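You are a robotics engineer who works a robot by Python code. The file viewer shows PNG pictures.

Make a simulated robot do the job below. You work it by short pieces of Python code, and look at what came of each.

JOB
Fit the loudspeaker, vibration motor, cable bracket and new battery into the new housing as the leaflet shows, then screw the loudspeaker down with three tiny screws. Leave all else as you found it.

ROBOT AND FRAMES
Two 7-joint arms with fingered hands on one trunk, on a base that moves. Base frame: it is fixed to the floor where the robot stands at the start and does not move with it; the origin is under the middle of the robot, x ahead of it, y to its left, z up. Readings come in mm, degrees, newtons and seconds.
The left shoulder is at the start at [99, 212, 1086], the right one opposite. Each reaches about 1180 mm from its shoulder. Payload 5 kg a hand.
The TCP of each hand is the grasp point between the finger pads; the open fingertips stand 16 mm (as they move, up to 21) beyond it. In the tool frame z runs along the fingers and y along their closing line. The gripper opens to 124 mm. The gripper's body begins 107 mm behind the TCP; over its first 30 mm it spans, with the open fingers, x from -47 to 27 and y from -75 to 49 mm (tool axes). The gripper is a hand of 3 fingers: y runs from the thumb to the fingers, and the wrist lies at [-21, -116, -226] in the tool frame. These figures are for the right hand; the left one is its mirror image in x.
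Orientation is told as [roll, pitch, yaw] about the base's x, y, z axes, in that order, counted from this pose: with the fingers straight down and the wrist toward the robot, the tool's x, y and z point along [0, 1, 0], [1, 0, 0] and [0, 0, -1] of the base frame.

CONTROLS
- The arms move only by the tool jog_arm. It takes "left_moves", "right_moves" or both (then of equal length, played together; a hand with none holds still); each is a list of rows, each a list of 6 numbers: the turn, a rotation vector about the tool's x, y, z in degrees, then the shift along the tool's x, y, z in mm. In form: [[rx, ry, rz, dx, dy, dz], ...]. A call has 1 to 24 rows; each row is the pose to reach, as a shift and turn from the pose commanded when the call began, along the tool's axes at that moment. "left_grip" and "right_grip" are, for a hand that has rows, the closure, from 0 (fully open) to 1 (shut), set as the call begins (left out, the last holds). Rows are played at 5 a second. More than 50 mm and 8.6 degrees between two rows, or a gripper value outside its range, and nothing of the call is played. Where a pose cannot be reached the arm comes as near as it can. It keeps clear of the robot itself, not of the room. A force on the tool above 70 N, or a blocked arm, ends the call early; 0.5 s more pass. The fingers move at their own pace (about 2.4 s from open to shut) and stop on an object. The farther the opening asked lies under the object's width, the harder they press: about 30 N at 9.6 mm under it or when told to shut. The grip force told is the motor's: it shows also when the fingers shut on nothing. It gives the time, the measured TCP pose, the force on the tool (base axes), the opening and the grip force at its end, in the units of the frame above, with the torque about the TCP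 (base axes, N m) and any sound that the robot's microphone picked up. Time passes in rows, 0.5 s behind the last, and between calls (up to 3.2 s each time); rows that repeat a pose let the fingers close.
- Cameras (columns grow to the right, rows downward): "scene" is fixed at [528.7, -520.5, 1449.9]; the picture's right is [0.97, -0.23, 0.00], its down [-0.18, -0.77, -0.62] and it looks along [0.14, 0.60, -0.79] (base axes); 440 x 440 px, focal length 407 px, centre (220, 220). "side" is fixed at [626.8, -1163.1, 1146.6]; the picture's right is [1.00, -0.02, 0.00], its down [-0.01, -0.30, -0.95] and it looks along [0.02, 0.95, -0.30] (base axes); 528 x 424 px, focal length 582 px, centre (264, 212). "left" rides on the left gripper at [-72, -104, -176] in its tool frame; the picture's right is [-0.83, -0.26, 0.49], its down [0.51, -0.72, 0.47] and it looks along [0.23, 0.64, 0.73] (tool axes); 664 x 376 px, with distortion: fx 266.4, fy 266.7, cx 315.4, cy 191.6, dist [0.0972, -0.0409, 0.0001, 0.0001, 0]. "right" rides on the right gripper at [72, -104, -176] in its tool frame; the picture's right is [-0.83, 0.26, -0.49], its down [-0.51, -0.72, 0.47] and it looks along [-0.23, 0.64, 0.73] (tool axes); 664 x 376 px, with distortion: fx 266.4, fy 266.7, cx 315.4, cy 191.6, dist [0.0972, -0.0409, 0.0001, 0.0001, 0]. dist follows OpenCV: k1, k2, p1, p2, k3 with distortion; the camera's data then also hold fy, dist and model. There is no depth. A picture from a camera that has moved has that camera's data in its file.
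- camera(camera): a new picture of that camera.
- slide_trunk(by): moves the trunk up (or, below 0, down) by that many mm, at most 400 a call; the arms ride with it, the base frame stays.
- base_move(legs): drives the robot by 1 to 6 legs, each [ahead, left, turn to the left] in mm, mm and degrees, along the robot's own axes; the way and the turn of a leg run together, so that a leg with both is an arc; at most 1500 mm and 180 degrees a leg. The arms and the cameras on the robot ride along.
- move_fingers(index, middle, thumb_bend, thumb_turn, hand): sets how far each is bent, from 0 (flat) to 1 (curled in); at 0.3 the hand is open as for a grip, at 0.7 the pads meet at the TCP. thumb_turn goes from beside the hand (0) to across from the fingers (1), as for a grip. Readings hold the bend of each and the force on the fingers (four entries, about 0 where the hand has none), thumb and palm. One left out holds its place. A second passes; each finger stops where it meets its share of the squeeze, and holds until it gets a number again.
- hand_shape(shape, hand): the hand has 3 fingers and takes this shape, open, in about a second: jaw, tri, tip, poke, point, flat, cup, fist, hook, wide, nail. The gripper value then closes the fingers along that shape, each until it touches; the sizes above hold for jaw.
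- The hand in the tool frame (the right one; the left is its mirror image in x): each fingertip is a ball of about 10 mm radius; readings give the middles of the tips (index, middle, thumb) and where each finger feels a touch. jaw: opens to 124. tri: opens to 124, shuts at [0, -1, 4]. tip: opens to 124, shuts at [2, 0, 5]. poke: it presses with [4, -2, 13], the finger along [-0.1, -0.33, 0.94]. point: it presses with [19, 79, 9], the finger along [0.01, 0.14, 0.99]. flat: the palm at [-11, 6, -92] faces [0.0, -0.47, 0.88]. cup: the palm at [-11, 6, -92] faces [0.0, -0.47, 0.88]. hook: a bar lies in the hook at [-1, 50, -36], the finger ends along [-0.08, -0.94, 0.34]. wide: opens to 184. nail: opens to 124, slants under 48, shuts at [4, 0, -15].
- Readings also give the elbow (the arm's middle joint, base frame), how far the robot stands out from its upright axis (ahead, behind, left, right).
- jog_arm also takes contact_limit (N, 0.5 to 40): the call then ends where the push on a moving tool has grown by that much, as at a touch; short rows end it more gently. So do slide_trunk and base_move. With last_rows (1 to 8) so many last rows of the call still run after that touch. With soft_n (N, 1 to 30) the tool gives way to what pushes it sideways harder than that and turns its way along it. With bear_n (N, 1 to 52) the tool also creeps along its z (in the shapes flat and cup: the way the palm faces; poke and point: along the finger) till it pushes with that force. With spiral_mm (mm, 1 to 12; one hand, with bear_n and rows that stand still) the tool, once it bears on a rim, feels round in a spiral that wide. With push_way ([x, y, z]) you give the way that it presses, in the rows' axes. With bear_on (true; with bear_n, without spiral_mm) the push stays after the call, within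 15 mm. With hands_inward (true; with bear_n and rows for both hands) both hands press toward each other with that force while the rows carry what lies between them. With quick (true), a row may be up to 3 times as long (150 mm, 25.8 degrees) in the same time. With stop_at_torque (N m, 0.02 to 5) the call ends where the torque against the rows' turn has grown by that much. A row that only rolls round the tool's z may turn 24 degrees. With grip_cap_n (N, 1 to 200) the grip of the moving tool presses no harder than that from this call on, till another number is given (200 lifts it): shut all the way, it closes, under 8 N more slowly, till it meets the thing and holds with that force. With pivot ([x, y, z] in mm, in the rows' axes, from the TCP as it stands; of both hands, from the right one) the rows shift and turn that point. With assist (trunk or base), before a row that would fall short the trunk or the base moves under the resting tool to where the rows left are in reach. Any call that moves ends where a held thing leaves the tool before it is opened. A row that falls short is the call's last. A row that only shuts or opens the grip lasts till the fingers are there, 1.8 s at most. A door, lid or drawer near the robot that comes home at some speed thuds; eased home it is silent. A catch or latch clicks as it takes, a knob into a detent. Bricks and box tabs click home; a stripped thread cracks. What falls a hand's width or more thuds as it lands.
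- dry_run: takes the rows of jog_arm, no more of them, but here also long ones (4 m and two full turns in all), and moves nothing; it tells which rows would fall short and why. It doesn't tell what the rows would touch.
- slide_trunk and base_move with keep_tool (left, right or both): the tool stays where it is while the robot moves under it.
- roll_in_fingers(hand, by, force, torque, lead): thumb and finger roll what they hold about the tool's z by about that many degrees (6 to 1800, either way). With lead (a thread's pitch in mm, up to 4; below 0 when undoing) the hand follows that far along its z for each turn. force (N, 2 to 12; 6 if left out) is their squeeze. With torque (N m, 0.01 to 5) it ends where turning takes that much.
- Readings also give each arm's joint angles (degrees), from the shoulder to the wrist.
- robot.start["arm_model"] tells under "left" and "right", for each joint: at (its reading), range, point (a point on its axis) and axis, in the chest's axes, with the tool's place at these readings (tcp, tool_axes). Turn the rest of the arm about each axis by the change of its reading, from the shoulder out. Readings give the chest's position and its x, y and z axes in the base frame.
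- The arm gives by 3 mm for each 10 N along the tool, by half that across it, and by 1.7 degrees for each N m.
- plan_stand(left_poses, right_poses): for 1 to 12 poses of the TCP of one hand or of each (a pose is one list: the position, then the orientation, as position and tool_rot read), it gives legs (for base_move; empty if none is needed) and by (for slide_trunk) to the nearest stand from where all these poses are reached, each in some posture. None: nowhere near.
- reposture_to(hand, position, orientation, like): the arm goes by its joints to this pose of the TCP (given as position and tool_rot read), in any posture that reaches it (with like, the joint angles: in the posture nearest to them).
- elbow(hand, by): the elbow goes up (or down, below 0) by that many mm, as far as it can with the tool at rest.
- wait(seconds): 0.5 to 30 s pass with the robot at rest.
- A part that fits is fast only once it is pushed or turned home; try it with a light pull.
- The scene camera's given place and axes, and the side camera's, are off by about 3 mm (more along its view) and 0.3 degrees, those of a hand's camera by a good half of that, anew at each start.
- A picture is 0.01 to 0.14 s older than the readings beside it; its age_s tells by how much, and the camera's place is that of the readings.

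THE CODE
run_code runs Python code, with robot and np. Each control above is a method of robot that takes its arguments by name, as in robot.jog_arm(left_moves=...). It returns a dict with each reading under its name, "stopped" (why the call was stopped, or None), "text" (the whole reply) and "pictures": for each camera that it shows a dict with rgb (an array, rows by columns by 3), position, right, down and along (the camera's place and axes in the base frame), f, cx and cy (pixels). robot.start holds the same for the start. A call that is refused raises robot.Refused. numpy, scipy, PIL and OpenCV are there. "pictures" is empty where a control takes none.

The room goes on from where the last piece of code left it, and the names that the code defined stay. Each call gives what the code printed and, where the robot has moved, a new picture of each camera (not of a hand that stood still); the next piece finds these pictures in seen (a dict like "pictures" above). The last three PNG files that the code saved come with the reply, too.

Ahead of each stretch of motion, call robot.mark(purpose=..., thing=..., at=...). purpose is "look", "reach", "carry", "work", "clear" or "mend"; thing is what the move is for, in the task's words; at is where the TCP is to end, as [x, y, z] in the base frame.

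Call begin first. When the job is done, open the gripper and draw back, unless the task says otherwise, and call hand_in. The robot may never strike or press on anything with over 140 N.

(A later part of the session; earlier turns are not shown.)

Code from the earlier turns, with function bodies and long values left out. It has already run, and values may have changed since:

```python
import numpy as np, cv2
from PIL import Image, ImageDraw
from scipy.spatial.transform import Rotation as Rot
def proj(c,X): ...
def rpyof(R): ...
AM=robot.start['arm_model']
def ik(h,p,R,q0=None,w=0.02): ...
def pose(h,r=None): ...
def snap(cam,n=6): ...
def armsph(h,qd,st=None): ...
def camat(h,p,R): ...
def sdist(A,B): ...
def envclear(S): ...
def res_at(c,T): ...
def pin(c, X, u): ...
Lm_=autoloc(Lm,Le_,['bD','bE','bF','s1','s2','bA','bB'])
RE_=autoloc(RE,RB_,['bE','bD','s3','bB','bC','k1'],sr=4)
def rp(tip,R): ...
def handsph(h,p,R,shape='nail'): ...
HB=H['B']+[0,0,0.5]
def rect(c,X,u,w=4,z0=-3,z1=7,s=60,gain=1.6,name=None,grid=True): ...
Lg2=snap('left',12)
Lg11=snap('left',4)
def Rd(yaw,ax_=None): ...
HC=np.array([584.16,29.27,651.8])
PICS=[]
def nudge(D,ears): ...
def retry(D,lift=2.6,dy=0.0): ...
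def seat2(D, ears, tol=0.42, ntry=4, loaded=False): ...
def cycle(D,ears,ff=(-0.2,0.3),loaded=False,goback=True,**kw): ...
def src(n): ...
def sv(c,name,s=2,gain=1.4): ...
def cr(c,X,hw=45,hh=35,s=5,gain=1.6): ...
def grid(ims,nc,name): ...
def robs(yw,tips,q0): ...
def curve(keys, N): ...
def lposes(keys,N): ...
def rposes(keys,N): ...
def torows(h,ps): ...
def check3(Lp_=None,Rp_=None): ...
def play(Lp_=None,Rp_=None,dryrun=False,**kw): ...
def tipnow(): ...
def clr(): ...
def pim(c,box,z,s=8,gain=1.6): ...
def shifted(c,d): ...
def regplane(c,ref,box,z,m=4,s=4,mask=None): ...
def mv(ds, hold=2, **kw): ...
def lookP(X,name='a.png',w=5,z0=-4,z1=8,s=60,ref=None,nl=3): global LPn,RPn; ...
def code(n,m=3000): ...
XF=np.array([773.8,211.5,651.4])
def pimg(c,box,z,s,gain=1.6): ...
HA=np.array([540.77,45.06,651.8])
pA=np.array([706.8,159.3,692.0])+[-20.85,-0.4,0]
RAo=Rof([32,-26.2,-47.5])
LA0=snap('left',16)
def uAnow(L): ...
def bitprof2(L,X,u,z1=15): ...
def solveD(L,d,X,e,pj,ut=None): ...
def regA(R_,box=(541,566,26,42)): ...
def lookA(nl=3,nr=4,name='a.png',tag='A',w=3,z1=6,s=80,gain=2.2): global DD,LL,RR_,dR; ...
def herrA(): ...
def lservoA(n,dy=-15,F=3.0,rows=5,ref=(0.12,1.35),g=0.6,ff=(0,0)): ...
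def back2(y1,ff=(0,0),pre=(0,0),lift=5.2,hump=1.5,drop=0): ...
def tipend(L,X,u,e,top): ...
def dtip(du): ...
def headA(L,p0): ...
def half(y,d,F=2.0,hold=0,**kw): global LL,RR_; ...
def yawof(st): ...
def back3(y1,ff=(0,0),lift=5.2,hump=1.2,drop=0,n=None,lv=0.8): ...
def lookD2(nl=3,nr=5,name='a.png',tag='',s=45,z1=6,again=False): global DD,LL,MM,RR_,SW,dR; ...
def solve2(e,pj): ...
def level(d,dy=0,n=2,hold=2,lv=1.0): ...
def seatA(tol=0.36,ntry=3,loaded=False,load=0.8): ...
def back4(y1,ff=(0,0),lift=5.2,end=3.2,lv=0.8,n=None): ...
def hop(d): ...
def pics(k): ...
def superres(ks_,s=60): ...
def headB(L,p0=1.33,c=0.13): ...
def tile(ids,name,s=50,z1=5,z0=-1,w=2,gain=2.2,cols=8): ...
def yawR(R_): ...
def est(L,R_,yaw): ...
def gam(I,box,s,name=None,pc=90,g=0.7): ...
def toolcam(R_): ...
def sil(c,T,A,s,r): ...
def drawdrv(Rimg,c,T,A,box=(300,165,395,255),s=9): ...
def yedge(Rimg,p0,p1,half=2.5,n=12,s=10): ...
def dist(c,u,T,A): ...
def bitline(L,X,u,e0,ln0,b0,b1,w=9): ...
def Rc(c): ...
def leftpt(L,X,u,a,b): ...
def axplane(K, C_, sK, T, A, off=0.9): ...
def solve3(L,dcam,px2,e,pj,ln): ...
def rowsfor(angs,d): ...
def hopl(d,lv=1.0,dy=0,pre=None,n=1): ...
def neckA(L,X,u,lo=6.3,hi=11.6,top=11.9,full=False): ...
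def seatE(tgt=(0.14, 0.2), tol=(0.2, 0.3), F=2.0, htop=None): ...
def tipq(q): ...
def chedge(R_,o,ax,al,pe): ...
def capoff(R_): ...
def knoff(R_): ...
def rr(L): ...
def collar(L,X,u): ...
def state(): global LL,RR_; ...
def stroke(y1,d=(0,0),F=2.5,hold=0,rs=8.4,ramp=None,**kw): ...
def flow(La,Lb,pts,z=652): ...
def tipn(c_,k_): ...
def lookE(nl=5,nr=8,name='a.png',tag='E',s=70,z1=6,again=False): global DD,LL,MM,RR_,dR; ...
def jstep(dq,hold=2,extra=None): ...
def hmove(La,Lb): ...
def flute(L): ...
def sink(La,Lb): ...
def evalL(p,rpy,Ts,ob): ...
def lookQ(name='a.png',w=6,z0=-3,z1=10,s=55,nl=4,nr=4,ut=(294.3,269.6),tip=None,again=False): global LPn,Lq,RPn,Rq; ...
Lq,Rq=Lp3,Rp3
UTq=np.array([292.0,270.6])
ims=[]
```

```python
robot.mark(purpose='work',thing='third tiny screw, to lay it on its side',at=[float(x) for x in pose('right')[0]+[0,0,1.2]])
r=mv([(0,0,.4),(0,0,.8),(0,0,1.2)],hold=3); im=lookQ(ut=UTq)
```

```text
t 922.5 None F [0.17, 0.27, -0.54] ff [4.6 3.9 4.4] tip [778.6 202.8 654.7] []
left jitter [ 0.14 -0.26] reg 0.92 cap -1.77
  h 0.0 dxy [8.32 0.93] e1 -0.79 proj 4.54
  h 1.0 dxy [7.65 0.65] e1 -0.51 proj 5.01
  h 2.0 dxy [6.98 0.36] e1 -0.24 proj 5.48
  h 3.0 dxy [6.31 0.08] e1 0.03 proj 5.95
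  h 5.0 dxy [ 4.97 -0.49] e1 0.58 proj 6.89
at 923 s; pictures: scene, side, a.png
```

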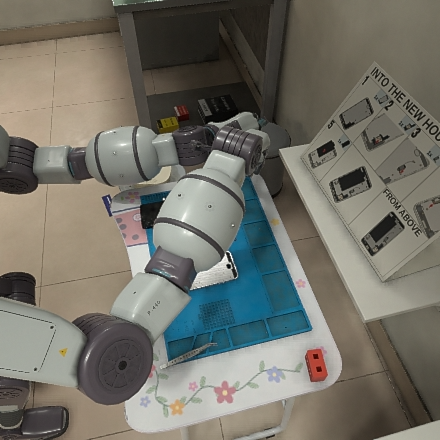

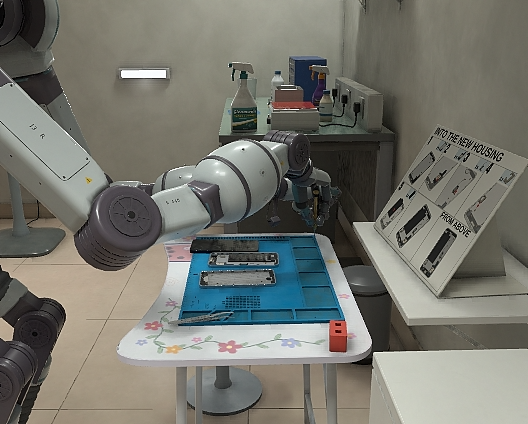

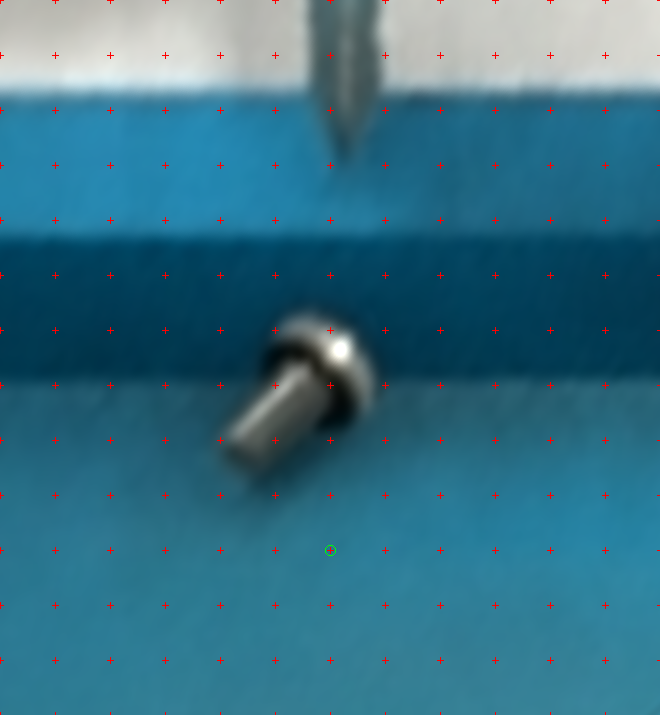

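```python
robot.mark(purpose='reach',thing='third tiny screw',at=[float(x) for x in pose('right')[0]+[-1.5,-2.4,-3.1]])
r=mv([(-1.1,-1.9,-0.1),(-1.6,-2.6,-1.3),(-1.6,-2.5,-3.0)],hold=3); im=lookQ(ut=UTq)
gam(Rq['rgb'],(270,250,320,295),14,pc=97).save('b.png')
```

```text
t 923.8 None F [-0.22, -0.07, -0.5] ff [4.6 3.8 4.3] tip [775.  200.4 650.8] []
left jitter [ 0.2  -0.32] reg 0.91 cap -1.94
  h 0.0 dxy [ 3.25 -2.92] e1 2.97 proj 1.74
  h 1.0 dxy [ 2.57 -3.2 ] e1 3.25 proj 2.21
  h 2.0 dxy [ 1.9  -3.49] e1 3.52 proj 2.68
  h 3.0 dxy [ 1.23 -3.77] e1 3.80 proj 3.15
  h 5.0 dxy [-0.11 -4.35] e1 4.34 proj 4.09
at 924 s; pictures: scene, right, side, a.png, b.png
```

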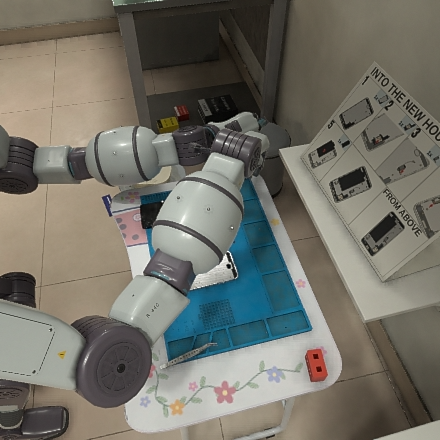

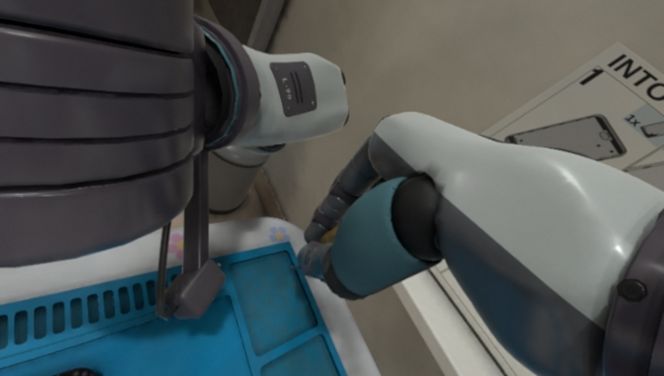

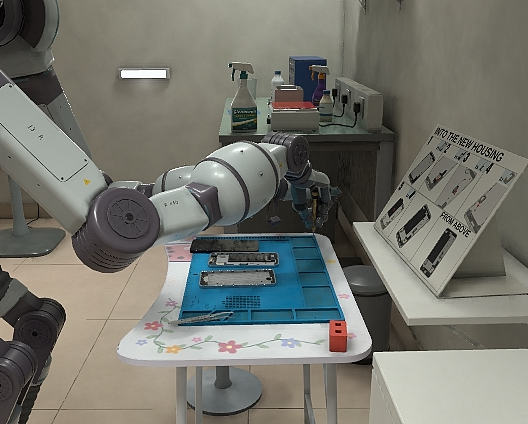

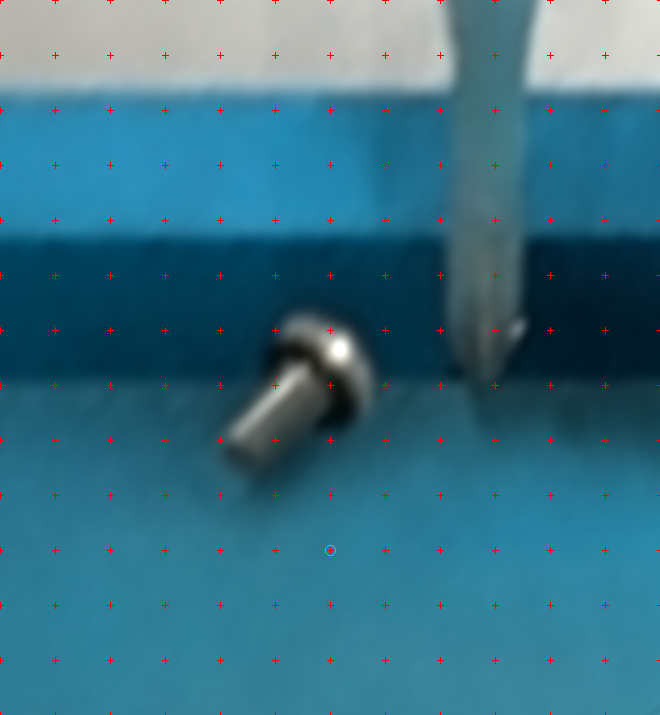

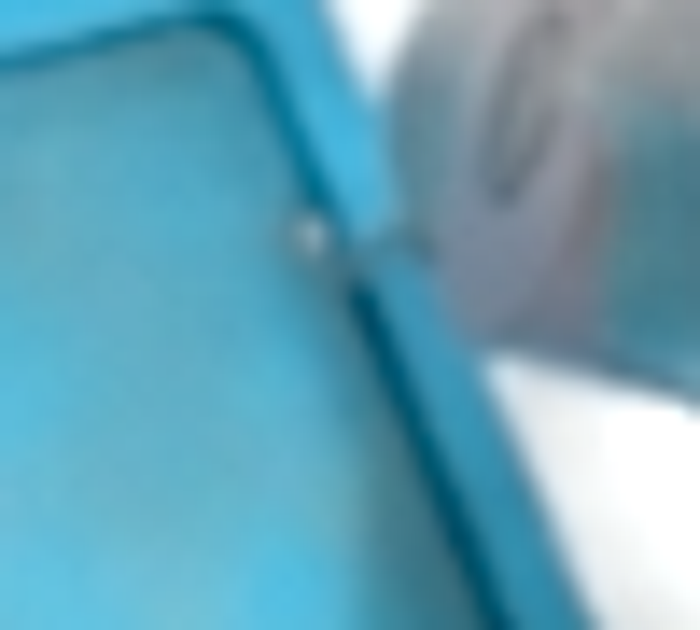

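```python
r=mv([(0.4,0.6,0.15),(0.6,1.3,0.2)],hold=3); im=lookQ(ut=UTq)
```

```text
t 924.9 None F [-0.04, 0.07, -0.45] ff [4.5 3.9 4.3] tip [775.4 200.4 650.2] []
left jitter [ 0.06 -0.22] reg 0.89 cap -2.23
  h 0.0 dxy [ 5.16 -1.33] e1 1.42 proj 2.80
  h 1.0 dxy [ 4.49 -1.62] e1 1.70 proj 3.27
  h 2.0 dxy [ 3.82 -1.9 ] e1 1.97 proj 3.74
  h 3.0 dxy [ 3.15 -2.19] e1 2.24 proj 4.21
  h 5.0 dxy [ 1.81 -2.76] e1 2.79 proj 5.15
at 925 s; pictures: scene, side, a.png
```

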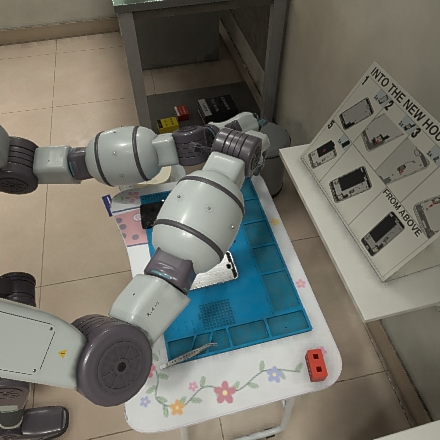

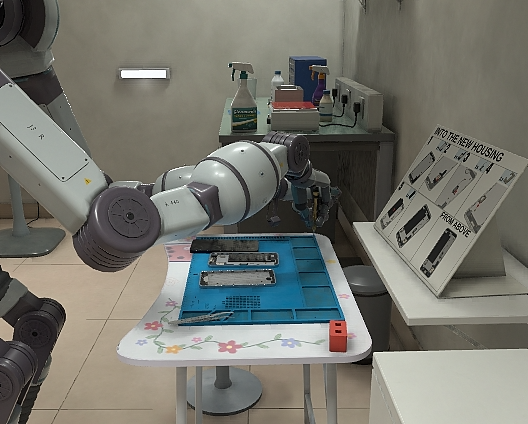

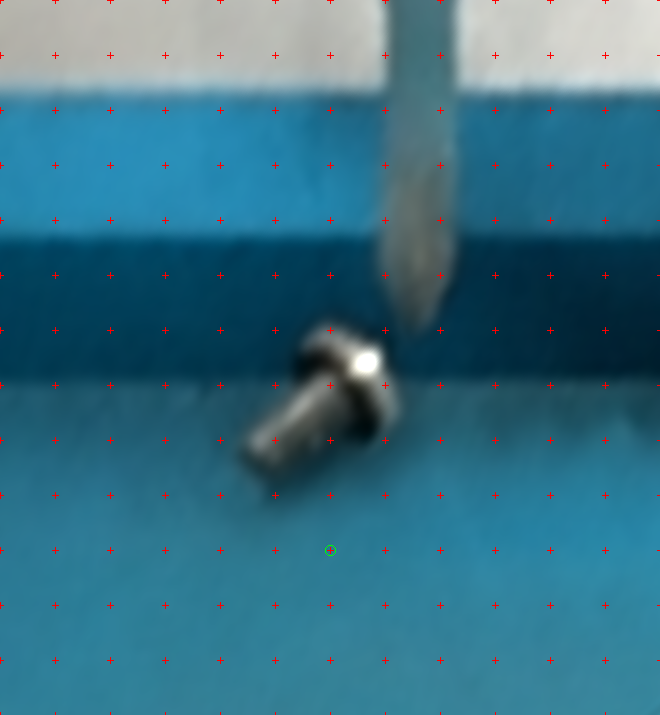

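```python
r=mv([(-0.1,0.35,-0.1),(-0.15,0.65,-0.2)],hold=3); im=lookQ(ut=UTq)
```

```text
t 926.0 None F [0.07, 0.09, -0.16] ff [4.7 3.7 4.3] tip [774.9 202.4 649.7] []
left jitter [-0.03 -0.33] reg 0.91 cap -1.74
  h 0.0 dxy [ 4.39 -0.07] e1 0.15 proj 2.39
  h 1.0 dxy [ 3.72 -0.36] e1 0.42 proj 2.86
  h 2.0 dxy [ 3.05 -0.64] e1 0.70 proj 3.33
  h 3.0 dxy [ 2.38 -0.93] e1 0.97 proj 3.80
  h 5.0 dxy [ 1.04 -1.5 ] e1 1.52 proj 4.74
at 927 s; pictures: scene, side, a.png
```

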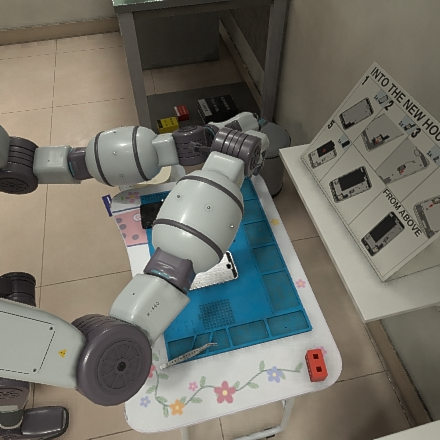

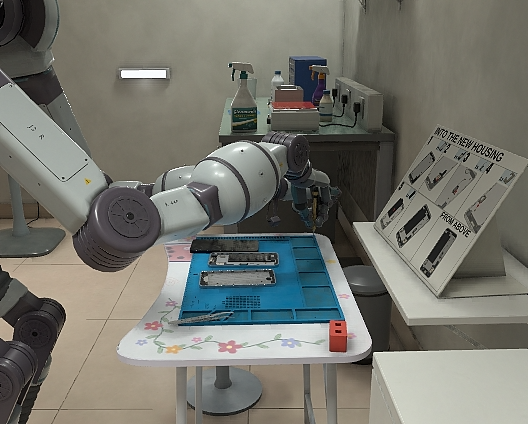

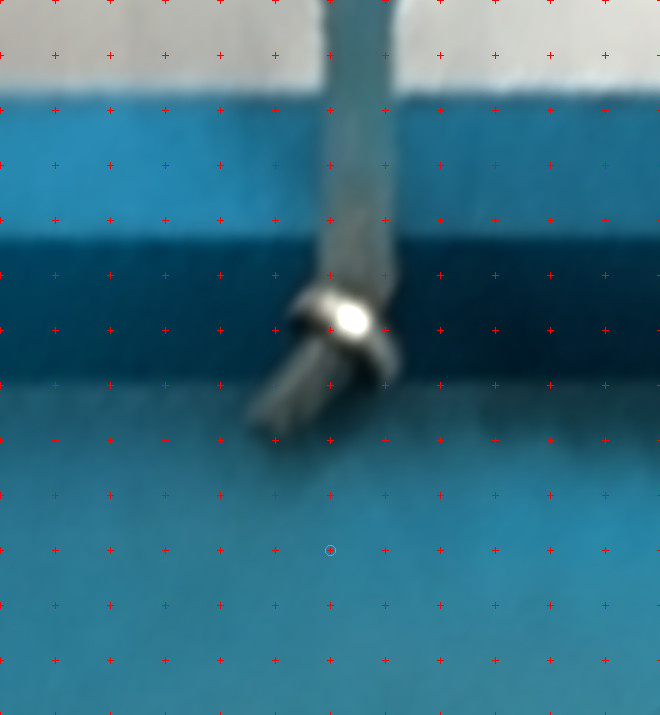

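```python
robot.mark(purpose='carry',thing='third tiny screw',at=[float(x) for x in pose('right')[0]+[-2.5,1.5,4.5]])
r=mv([(-0.2,0.1,0.7),(-0.6,0.4,1.7),(-1.4,0.9,3),(-2.5,1.5,4.5)],hold=2); im=lookQ(ut=UTq)
gam(Rq['rgb'],(270,250,320,295),14,pc=97).save('b.png')
```

```text
t 927.8 None F [-0.41, 0.01, -0.48] ff [4.6 3.7 4.3] tip [773.9 205.1 653.7] []
left jitter [-0.01 -0.26] reg 0.91 cap -2.05
  h 0.0 dxy [5.32 2.52] e1 -2.43 proj 2.92
  h 1.0 dxy [4.65 2.24] e1 -2.15 proj 3.39
  h 2.0 dxy [3.98 1.95] e1 -1.88 proj 3.86
  h 3.0 dxy [3.31 1.66] e1 -1.60 proj 4.34
  h 5.0 dxy [1.97 1.09] e1 -1.05 proj 5.28
at 928 s; pictures: scene, right, side, a.png, b.png
```

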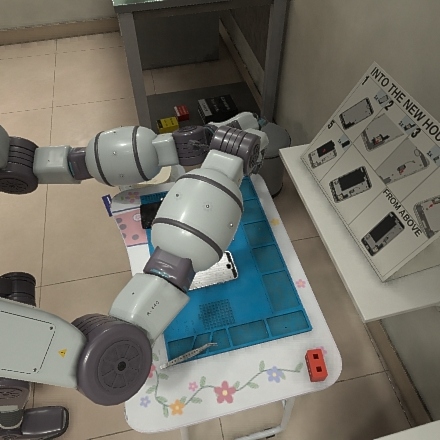

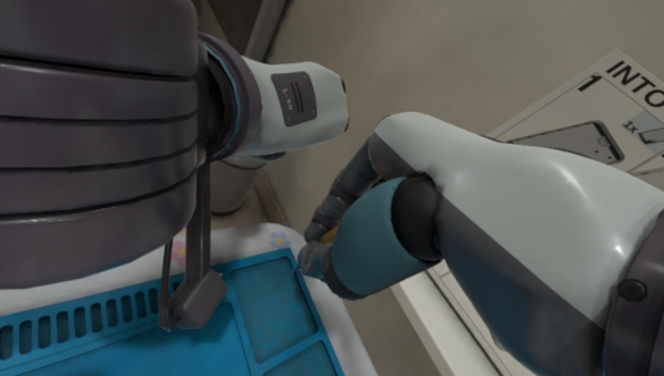

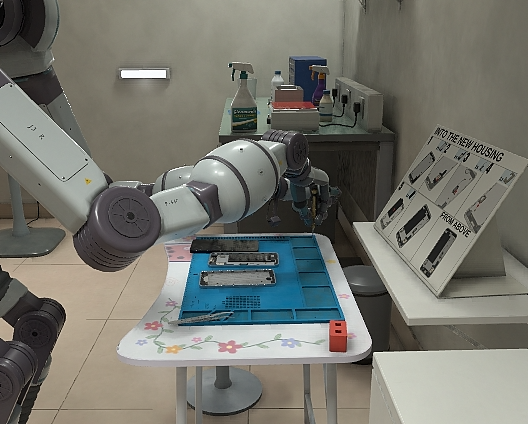

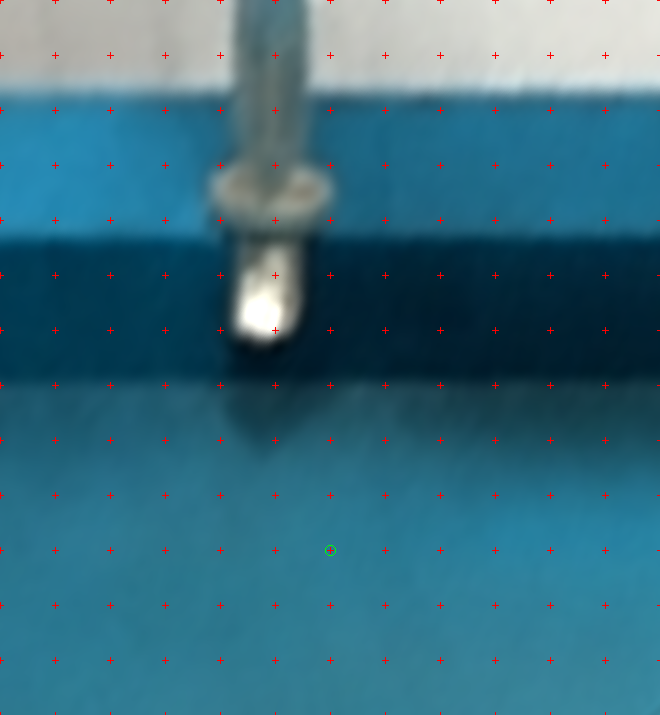

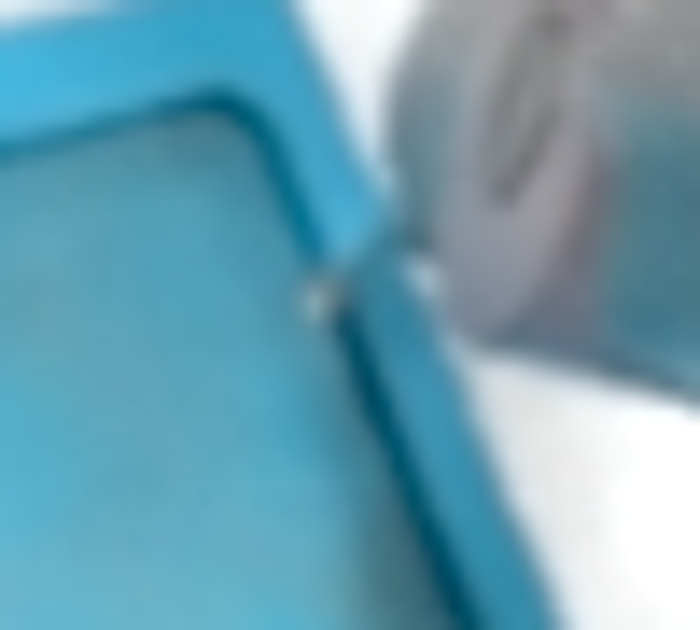

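```python
Rhang=snap('right',16); Lhang=snap('left',8)
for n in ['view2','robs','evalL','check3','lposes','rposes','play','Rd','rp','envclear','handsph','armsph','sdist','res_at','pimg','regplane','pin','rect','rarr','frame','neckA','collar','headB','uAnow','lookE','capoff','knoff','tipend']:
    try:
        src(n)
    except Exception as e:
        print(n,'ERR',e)
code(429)
```

```text
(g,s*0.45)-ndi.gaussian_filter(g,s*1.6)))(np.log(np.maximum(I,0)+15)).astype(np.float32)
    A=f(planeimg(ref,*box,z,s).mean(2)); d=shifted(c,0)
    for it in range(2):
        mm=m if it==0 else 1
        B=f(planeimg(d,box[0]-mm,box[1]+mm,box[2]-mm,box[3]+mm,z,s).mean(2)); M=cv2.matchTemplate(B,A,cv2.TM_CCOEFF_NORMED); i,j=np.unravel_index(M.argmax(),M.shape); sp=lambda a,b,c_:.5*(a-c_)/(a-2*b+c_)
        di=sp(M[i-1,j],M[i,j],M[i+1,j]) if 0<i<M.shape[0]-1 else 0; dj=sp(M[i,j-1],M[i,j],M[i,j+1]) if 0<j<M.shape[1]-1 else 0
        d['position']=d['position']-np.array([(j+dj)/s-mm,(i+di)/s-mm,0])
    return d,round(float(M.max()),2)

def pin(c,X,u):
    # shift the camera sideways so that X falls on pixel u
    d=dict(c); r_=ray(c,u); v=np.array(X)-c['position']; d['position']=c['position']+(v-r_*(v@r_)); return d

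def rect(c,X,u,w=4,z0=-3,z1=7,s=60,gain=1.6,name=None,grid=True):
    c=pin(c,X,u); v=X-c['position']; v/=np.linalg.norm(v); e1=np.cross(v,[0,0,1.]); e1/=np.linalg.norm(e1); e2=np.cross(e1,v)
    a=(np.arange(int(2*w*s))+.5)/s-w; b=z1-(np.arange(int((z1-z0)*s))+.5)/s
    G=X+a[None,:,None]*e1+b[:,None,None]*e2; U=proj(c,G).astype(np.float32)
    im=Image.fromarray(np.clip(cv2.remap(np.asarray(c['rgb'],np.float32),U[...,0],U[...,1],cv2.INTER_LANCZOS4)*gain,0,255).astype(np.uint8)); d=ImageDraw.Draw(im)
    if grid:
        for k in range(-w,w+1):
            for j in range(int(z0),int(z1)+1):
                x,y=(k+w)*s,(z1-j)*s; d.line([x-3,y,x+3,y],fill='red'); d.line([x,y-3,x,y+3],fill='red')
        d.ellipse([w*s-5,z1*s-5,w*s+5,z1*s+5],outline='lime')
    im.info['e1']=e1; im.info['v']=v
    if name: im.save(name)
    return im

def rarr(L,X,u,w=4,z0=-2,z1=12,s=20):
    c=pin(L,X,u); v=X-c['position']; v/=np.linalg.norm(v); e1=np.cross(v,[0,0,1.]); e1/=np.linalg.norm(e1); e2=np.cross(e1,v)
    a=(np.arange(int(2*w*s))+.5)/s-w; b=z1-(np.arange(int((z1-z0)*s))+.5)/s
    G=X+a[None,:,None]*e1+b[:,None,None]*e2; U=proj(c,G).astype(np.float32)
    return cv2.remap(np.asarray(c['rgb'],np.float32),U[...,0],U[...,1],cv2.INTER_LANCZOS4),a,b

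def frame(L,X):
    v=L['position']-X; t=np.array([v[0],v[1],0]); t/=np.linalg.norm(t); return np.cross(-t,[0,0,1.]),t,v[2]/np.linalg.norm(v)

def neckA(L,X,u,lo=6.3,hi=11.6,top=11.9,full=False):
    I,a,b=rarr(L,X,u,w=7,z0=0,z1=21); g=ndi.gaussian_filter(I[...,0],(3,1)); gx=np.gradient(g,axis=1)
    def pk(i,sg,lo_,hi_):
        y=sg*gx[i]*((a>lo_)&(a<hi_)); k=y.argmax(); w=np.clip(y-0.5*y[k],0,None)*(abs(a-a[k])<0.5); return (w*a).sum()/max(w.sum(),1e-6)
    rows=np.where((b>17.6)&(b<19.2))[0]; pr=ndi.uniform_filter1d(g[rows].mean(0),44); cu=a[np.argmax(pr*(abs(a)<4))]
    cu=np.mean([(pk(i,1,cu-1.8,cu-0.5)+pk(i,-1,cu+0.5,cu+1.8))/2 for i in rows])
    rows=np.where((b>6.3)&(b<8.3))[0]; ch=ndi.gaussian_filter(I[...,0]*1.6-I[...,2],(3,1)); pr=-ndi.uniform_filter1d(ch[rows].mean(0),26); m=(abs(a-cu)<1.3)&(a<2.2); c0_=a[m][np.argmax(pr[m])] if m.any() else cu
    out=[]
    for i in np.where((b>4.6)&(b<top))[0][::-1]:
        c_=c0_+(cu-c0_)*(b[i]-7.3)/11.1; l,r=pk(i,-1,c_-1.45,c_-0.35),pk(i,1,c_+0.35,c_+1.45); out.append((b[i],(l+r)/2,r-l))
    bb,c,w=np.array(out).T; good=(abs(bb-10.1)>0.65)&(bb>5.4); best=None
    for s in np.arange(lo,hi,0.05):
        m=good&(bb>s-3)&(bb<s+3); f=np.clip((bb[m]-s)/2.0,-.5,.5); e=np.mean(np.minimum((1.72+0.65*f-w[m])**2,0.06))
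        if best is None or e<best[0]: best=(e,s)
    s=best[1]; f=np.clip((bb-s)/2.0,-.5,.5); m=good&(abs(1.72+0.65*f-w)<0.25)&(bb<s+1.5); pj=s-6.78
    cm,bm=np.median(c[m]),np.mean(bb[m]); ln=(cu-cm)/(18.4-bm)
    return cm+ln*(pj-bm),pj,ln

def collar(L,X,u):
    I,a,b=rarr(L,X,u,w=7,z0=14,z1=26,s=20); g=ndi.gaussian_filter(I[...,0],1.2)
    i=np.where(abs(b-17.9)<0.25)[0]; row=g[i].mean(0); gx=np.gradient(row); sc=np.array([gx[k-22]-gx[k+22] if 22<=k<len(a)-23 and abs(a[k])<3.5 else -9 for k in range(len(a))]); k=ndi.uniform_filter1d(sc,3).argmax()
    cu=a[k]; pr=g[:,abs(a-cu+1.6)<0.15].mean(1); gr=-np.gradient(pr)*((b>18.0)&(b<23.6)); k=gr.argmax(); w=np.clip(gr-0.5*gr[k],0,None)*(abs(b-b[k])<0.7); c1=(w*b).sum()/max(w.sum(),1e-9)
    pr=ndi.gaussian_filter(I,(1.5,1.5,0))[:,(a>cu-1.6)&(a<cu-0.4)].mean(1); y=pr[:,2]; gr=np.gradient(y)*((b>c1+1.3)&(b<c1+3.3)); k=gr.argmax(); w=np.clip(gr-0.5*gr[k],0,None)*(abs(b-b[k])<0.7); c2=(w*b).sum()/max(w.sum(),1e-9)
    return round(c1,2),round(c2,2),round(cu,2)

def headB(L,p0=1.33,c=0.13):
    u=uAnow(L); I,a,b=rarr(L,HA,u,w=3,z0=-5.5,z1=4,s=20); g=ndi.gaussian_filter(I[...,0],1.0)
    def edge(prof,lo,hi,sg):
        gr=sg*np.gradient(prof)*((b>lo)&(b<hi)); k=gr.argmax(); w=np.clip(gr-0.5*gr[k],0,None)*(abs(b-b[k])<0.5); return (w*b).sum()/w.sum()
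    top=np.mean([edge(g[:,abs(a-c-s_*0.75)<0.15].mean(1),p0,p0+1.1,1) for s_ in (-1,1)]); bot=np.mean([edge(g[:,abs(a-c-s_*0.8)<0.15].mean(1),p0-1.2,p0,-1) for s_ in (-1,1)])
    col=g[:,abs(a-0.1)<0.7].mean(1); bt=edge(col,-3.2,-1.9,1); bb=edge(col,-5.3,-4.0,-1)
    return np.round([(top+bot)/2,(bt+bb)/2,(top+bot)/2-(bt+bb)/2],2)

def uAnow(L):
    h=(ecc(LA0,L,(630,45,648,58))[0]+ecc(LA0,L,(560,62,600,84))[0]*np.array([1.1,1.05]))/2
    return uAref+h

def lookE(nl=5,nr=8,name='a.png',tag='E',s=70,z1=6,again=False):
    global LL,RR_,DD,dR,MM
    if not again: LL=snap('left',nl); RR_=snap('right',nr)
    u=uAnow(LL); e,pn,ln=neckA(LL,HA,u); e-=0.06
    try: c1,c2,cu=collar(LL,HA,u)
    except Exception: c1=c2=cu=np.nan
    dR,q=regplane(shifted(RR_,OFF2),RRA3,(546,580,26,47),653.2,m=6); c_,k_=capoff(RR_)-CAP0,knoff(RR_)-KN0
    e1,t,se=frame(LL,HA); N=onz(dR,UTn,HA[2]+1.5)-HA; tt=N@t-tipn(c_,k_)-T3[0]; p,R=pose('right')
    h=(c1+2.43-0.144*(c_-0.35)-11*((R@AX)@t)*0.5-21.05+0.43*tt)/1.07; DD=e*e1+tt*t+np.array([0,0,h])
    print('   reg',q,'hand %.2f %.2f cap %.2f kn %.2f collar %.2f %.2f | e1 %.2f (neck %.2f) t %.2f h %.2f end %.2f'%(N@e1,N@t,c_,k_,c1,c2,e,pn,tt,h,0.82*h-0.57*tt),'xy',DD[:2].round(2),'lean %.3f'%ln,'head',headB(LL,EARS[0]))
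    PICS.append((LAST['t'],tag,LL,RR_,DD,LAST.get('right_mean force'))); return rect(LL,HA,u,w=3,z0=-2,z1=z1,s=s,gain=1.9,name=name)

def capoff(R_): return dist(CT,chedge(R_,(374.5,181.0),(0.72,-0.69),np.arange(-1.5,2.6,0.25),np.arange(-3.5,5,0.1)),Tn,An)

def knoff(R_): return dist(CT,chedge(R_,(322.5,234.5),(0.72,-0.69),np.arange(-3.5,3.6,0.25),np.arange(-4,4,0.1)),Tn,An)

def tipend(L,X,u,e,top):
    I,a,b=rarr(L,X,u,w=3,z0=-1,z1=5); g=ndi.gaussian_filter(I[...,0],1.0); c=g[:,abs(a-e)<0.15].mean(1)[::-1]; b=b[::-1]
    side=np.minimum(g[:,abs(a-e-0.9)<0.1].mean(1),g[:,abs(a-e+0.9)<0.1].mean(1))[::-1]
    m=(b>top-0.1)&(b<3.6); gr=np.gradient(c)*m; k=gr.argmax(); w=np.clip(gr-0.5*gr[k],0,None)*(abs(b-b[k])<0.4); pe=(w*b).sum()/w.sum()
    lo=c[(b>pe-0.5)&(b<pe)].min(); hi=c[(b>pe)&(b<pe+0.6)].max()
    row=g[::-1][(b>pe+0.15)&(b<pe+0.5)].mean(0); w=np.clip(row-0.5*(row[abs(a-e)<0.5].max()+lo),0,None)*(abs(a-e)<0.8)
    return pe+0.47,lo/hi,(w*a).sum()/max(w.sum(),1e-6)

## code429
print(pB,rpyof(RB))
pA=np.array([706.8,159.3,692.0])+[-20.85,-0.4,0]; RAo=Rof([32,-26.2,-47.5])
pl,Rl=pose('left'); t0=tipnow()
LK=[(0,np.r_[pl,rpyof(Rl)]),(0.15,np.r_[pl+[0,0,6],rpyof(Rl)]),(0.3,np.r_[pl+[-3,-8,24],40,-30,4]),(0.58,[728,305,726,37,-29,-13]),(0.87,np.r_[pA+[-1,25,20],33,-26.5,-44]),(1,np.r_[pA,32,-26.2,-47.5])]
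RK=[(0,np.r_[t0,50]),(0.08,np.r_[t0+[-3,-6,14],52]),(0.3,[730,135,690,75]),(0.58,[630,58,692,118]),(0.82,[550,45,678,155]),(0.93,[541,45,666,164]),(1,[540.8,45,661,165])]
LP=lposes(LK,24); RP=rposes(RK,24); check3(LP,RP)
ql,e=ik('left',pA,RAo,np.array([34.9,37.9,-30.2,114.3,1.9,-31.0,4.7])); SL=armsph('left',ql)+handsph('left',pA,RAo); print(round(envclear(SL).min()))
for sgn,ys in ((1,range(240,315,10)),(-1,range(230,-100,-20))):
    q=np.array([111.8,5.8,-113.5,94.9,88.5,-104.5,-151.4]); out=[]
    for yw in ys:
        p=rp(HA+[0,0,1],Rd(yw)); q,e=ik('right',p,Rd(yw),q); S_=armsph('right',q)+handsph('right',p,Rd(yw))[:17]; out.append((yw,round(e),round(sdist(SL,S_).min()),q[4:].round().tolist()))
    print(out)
at 928 s; pictures: none, as the robot has not moved
```

```python
Llast=[p_ for p_ in PICS if p_[1] in ('stroke','E','A')][-1]; print(Llast[0])
Ll=Llast[2]; sv(Ll,'a.png',2,1.5)
Lz=pin(Ll,HA,uAnow(Ll))
pimg(Lz,(530,605,10,60),651.8,14).save('b.png')
print(HA,HB,HC)
ims=[]
for c in (Lm_,Lg11,Lg2,RE_):
    ims.append(rect(c,HC,proj(c,HC),w=12,z0=-9,z1=11,s=20,gain=1.7,grid=False)); v=c['position']-HC; print(round(np.degrees(np.arctan2(v[1],v[0]))),round(np.degrees(np.arcsin(v[2]/np.linalg.norm(v)))),np.linalg.norm(v).round())
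grid(ims,2,'c.png')
```

```text
901.7
[540.77  45.06 651.8 ] [561.62  45.42 651.8 ] [584.16  29.27 651.8 ]
150 40 199.0
148 25 185.0
94 47 217.0
-132 74 204.0
at 928 s; pictures: a.png, b.png, c.png
```

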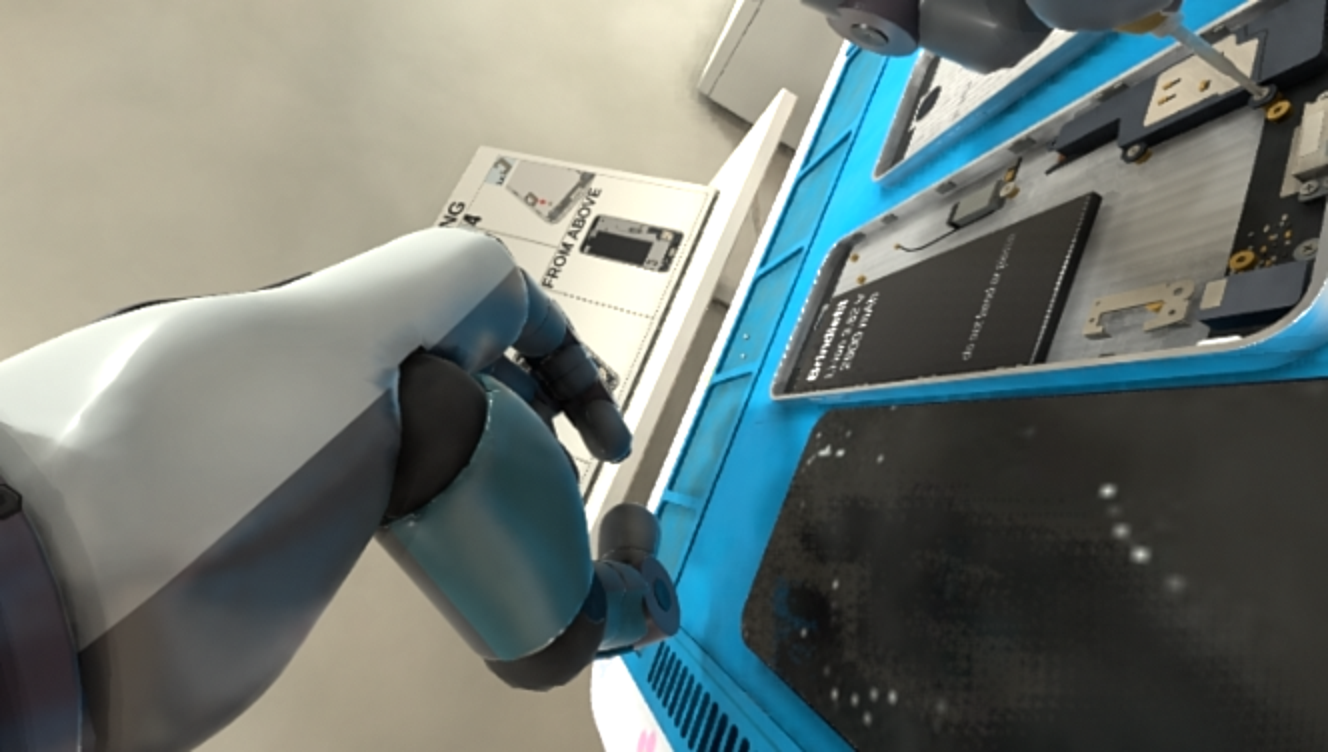

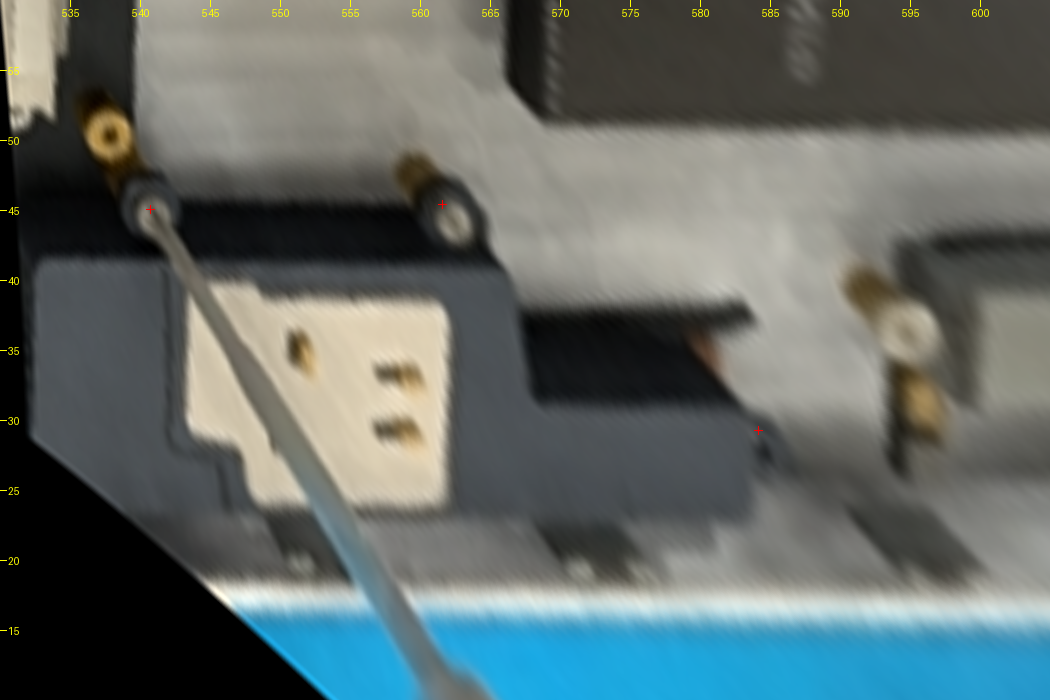

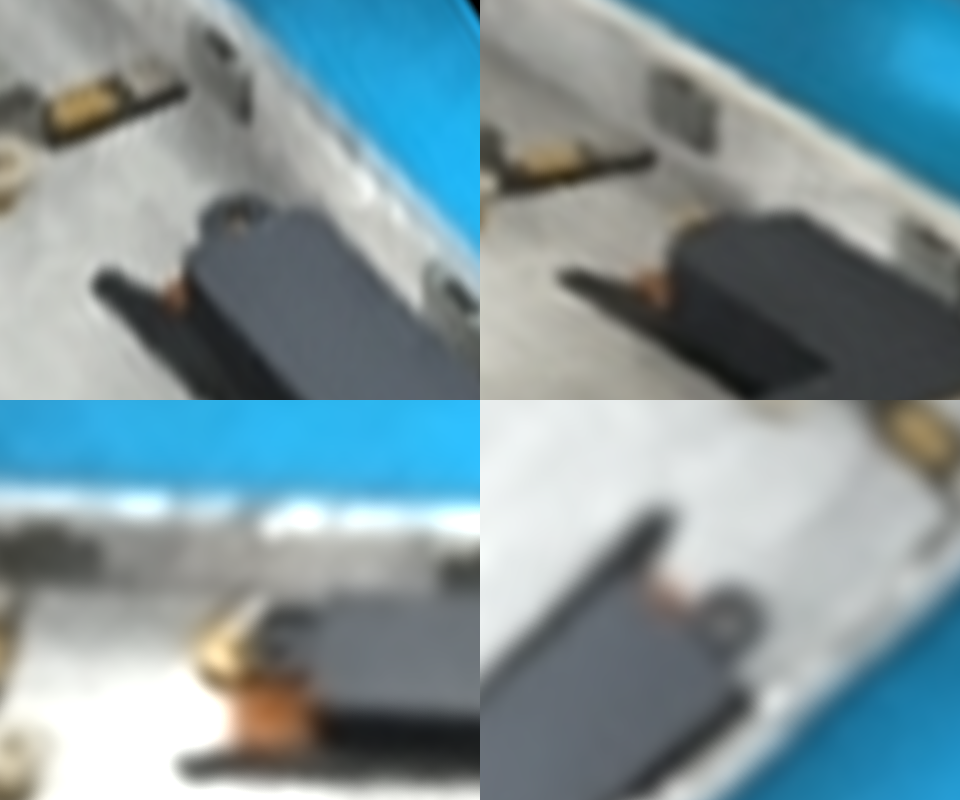

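```python
HCn=np.array([583.3,30.4,651.8])
cA=camat('left',pA,RAo); v=cA['position']-HA; print('A obs',v.round(),np.degrees(np.arctan2(v[1],v[0])).round(),res_at(cA,HA),proj(cA,HA), np.array(LA0['position'])-HA)
def sweep(pL,RL,qL0,X):
    ql,e=ik('left',pL,RL,np.array(qL0)); SL=armsph('left',ql)+handsph('left',pL,RL); c=camat('left',pL,RL); v=c['position']-X
    print('L',pL.round(1),np.round(rpyof(RL),1),'ik',round(e,1),ql.round().tolist(),'env',round(envclear(SL).min()),'az %.0f el %.0f res %.3f'%(np.degrees(np.arctan2(v[1],v[0])),np.degrees(np.arcsin(v[2]/np.linalg.norm(v))),res_at(c,X)),proj(c,X).round(),proj(c,X+[0,0,24]).round())
    out=[]
    for ys in (range(240,265,10),range(230,-60,-20)):
        q=np.array([111.8,5.8,-113.5,94.9,88.5,-104.5,-151.4])
        for yw in ys:
            p=rp(X+[0,0,1],Rd(yw)); q,e=ik('right',p,Rd(yw),q); S_=armsph('right',q)+handsph('right',p,Rd(yw))[:17]; out.append((yw,round(e),round(sdist(SL,S_).min())))
    print('  ',out); return ql
q0=[34.9,37.9,-30.2,114.3,1.9,-31.0,4.7]
sweep(pA,RAo,q0,HA)
for da in (-8,-14,-20,-28):
    Rz=Rot.from_euler('z',da,degrees=True).as_matrix(); sweep(HCn+Rz@(pA-HA),Rz@RAo,q0,HCn)
print(AM['left']['range'],AM['right']['range'])
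```

```text
A obs [-65. 115.  94.] 119.0 0.2956781330358496 [635.67  38.19] [-65.57 113.54  91.8 ]
L [685.9 158.9 692. ] [ 32.  -26.2 -47.5] ik 0.0 [32.0, 38.0, -29.0, 117.0, 0.0, -32.0, 5.0] env 17 az 119 el 36 res 0.296 [636.  38.] [588.   1.]
   [(240, 0, -2), (250, 0, -4), (260, 0, -4), (230, 0, 3), (210, 0, 9), (190, 0, 18), (170, 0, 36), (150, 0, 48), (130, 0, 47), (110, 0, 46), (90, 0, 41), (70, 0, 40), (50, 0, 40), (30, 0, 44), (10, 0, 52), (-10, 0, 48), (-30, 0, 1), (-50, 0, -16)]
L [742.9 122.9 692. ] [ 32.  -26.2 -55.5] ik 0.0 [45.0, 40.0, -39.0, 109.0, 11.0, -26.0, 0.0] env 17 az 111 el 36 res 0.296 [636.  38.] [588.   1.]
   [(240, 0, -4), (250, 0, -3), (260, 0, -11), (230, 0, -1), (210, 0, 7), (190, 0, 13), (170, 0, 28), (150, 0, 43), (130, 0, 49), (110, 0, 46), (90, 0, 43), (70, 0, 40), (50, 0, 39), (30, 0, 42), (10, 0, 48), (-10, 0, 60), (-30, 0, 18), (-50, 0, -16)]
L [751.7 105.7 692. ] [ 32.  -26.2 -61.5] ik 0.0 [52.0, 43.0, -47.0, 106.0, 18.0, -21.0, -2.0] env 17 az 105 el 36 res 0.296 [636.  38.] [588.   1.]
   [(240, 0, -3), (250, 0, -6), (260, 0, -16), (230, 0, -3), (210, 0, 5), (190, 0, 10), (170, 0, 22), (150, 0, 39), (130, 0, 52), (110, 0, 46), (90, 0, 45), (70, 0, 41), (50, 0, 39), (30, 0, 42), (10, 0, 46), (-10, 0, 56), (-30, 0, 33), (-50, 0, -10)]
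L [758.7  87.7 692. ] [ 32.  -26.2 -67.5] ik 0.0 [61.0, 45.0, -57.0, 103.0, 24.0, -16.0, -3.0] env 17 az 99 el 36 res 0.296 [636.  38.] [588.   1.]
   [(240, 0, -4), (250, 0, -13), (260, 0, -16), (230, 0, -4), (210, 0, 3), (190, 0, 9), (170, 0, 18), (150, 0, 36), (130, 0, 48), (110, 0, 47), (90, 0, 46), (70, 0, 41), (50, 0, 40), (30, 0, 40), (10, 0, 44), (-10, 0, 52), (-30, 0, 48), (-50, 0, 1)]
L [764.9  62.8 692. ] [ 32.  -26.2 -75.5] ik 0.0 [77.0, 47.0, -77.0, 99.0, 23.0, -7.0, 5.0] env 17 az 91 el 36 res 0.296 [636.  38.] [588.   1.]
   [(240, 0, -11), (250, 0, -16), (260, 0, -11), (230, 0, -3), (210, 0, -1), (190, 0, 7), (170, 0, 13), (150, 0, 28), (130, 0, 43), (110, 0, 49), (90, 0, 46), (70, 0, 43), (50, 0, 40), (30, 0, 39), (10, 0, 42), (-10, 0, 48), (-30, 0, 60), (-50, 0, 18)]
[[-66.0, 170.0], [-23.0, 147.0], [-147.0, 147.0], [2.0, 144.0], [-164.0, 164.0], [-115.0, 115.0], [-172.0, 172.0]] [[-66.0, 170.0], [-23.0, 147.0], [-147.0, 147.0], [2.0, 144.0], [-164.0, 164.0], [-115.0, 115.0], [-172.0, 172.0]]
at 928 s; pictures: none, as the robot has not moved
```

```python
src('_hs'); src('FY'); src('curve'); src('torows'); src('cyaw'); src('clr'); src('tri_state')
def near(pL,RL,X,yws):
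    ql,e=ik('left',pL,RL,np.array([45.0, 40.0, -39.0, 109.0, 11.0, -26.0, 0.0])); SL=armsph('left',ql)+handsph('left',pL,RL); q=np.array([111.8,5.8,-113.5,94.9,88.5,-104.5,-151.4])
    for yw in yws:
        p=rp(X+[0,0,1],Rd(yw)); q,e=ik('right',p,Rd(yw),q); S_=armsph('right',q)+handsph('right',p,Rd(yw))[:17]; D=sdist(SL,S_); i,j=np.unravel_index(D.argmin(),D.shape); print(yw,round(D.min()),i,j,np.round(SL[i][0]),SL[i][1],np.round(S_[j][0]),S_[j][1],q.round())
near(pA,RAo,HA,(246,230,-24))
Rz=Rot.from_euler('z',-14,degrees=True).as_matrix(); near(HCn+Rz@(pA-HA),Rz@RAo,HCn,(246,240,232,220,100,0,-24,-38))
print([ (p_[0],p_[2]['st']['right_joint angles'] if 'st' in p_[2] else None) for p_ in PICS[-24:]])
```

```text
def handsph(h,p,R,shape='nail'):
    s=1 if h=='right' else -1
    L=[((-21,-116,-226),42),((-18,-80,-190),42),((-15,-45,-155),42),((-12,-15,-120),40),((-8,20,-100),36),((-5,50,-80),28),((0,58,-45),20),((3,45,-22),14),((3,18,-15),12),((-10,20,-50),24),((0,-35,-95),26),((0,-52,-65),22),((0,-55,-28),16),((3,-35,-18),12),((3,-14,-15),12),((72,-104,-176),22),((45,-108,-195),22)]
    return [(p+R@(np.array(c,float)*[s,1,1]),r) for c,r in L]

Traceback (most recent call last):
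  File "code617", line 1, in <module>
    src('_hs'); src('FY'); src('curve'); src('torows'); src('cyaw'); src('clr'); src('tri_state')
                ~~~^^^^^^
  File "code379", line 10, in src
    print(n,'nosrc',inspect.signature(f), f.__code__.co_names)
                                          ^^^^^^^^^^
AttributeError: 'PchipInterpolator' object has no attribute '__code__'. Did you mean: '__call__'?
at 928 s; pictures: none, as the robot has not moved
```

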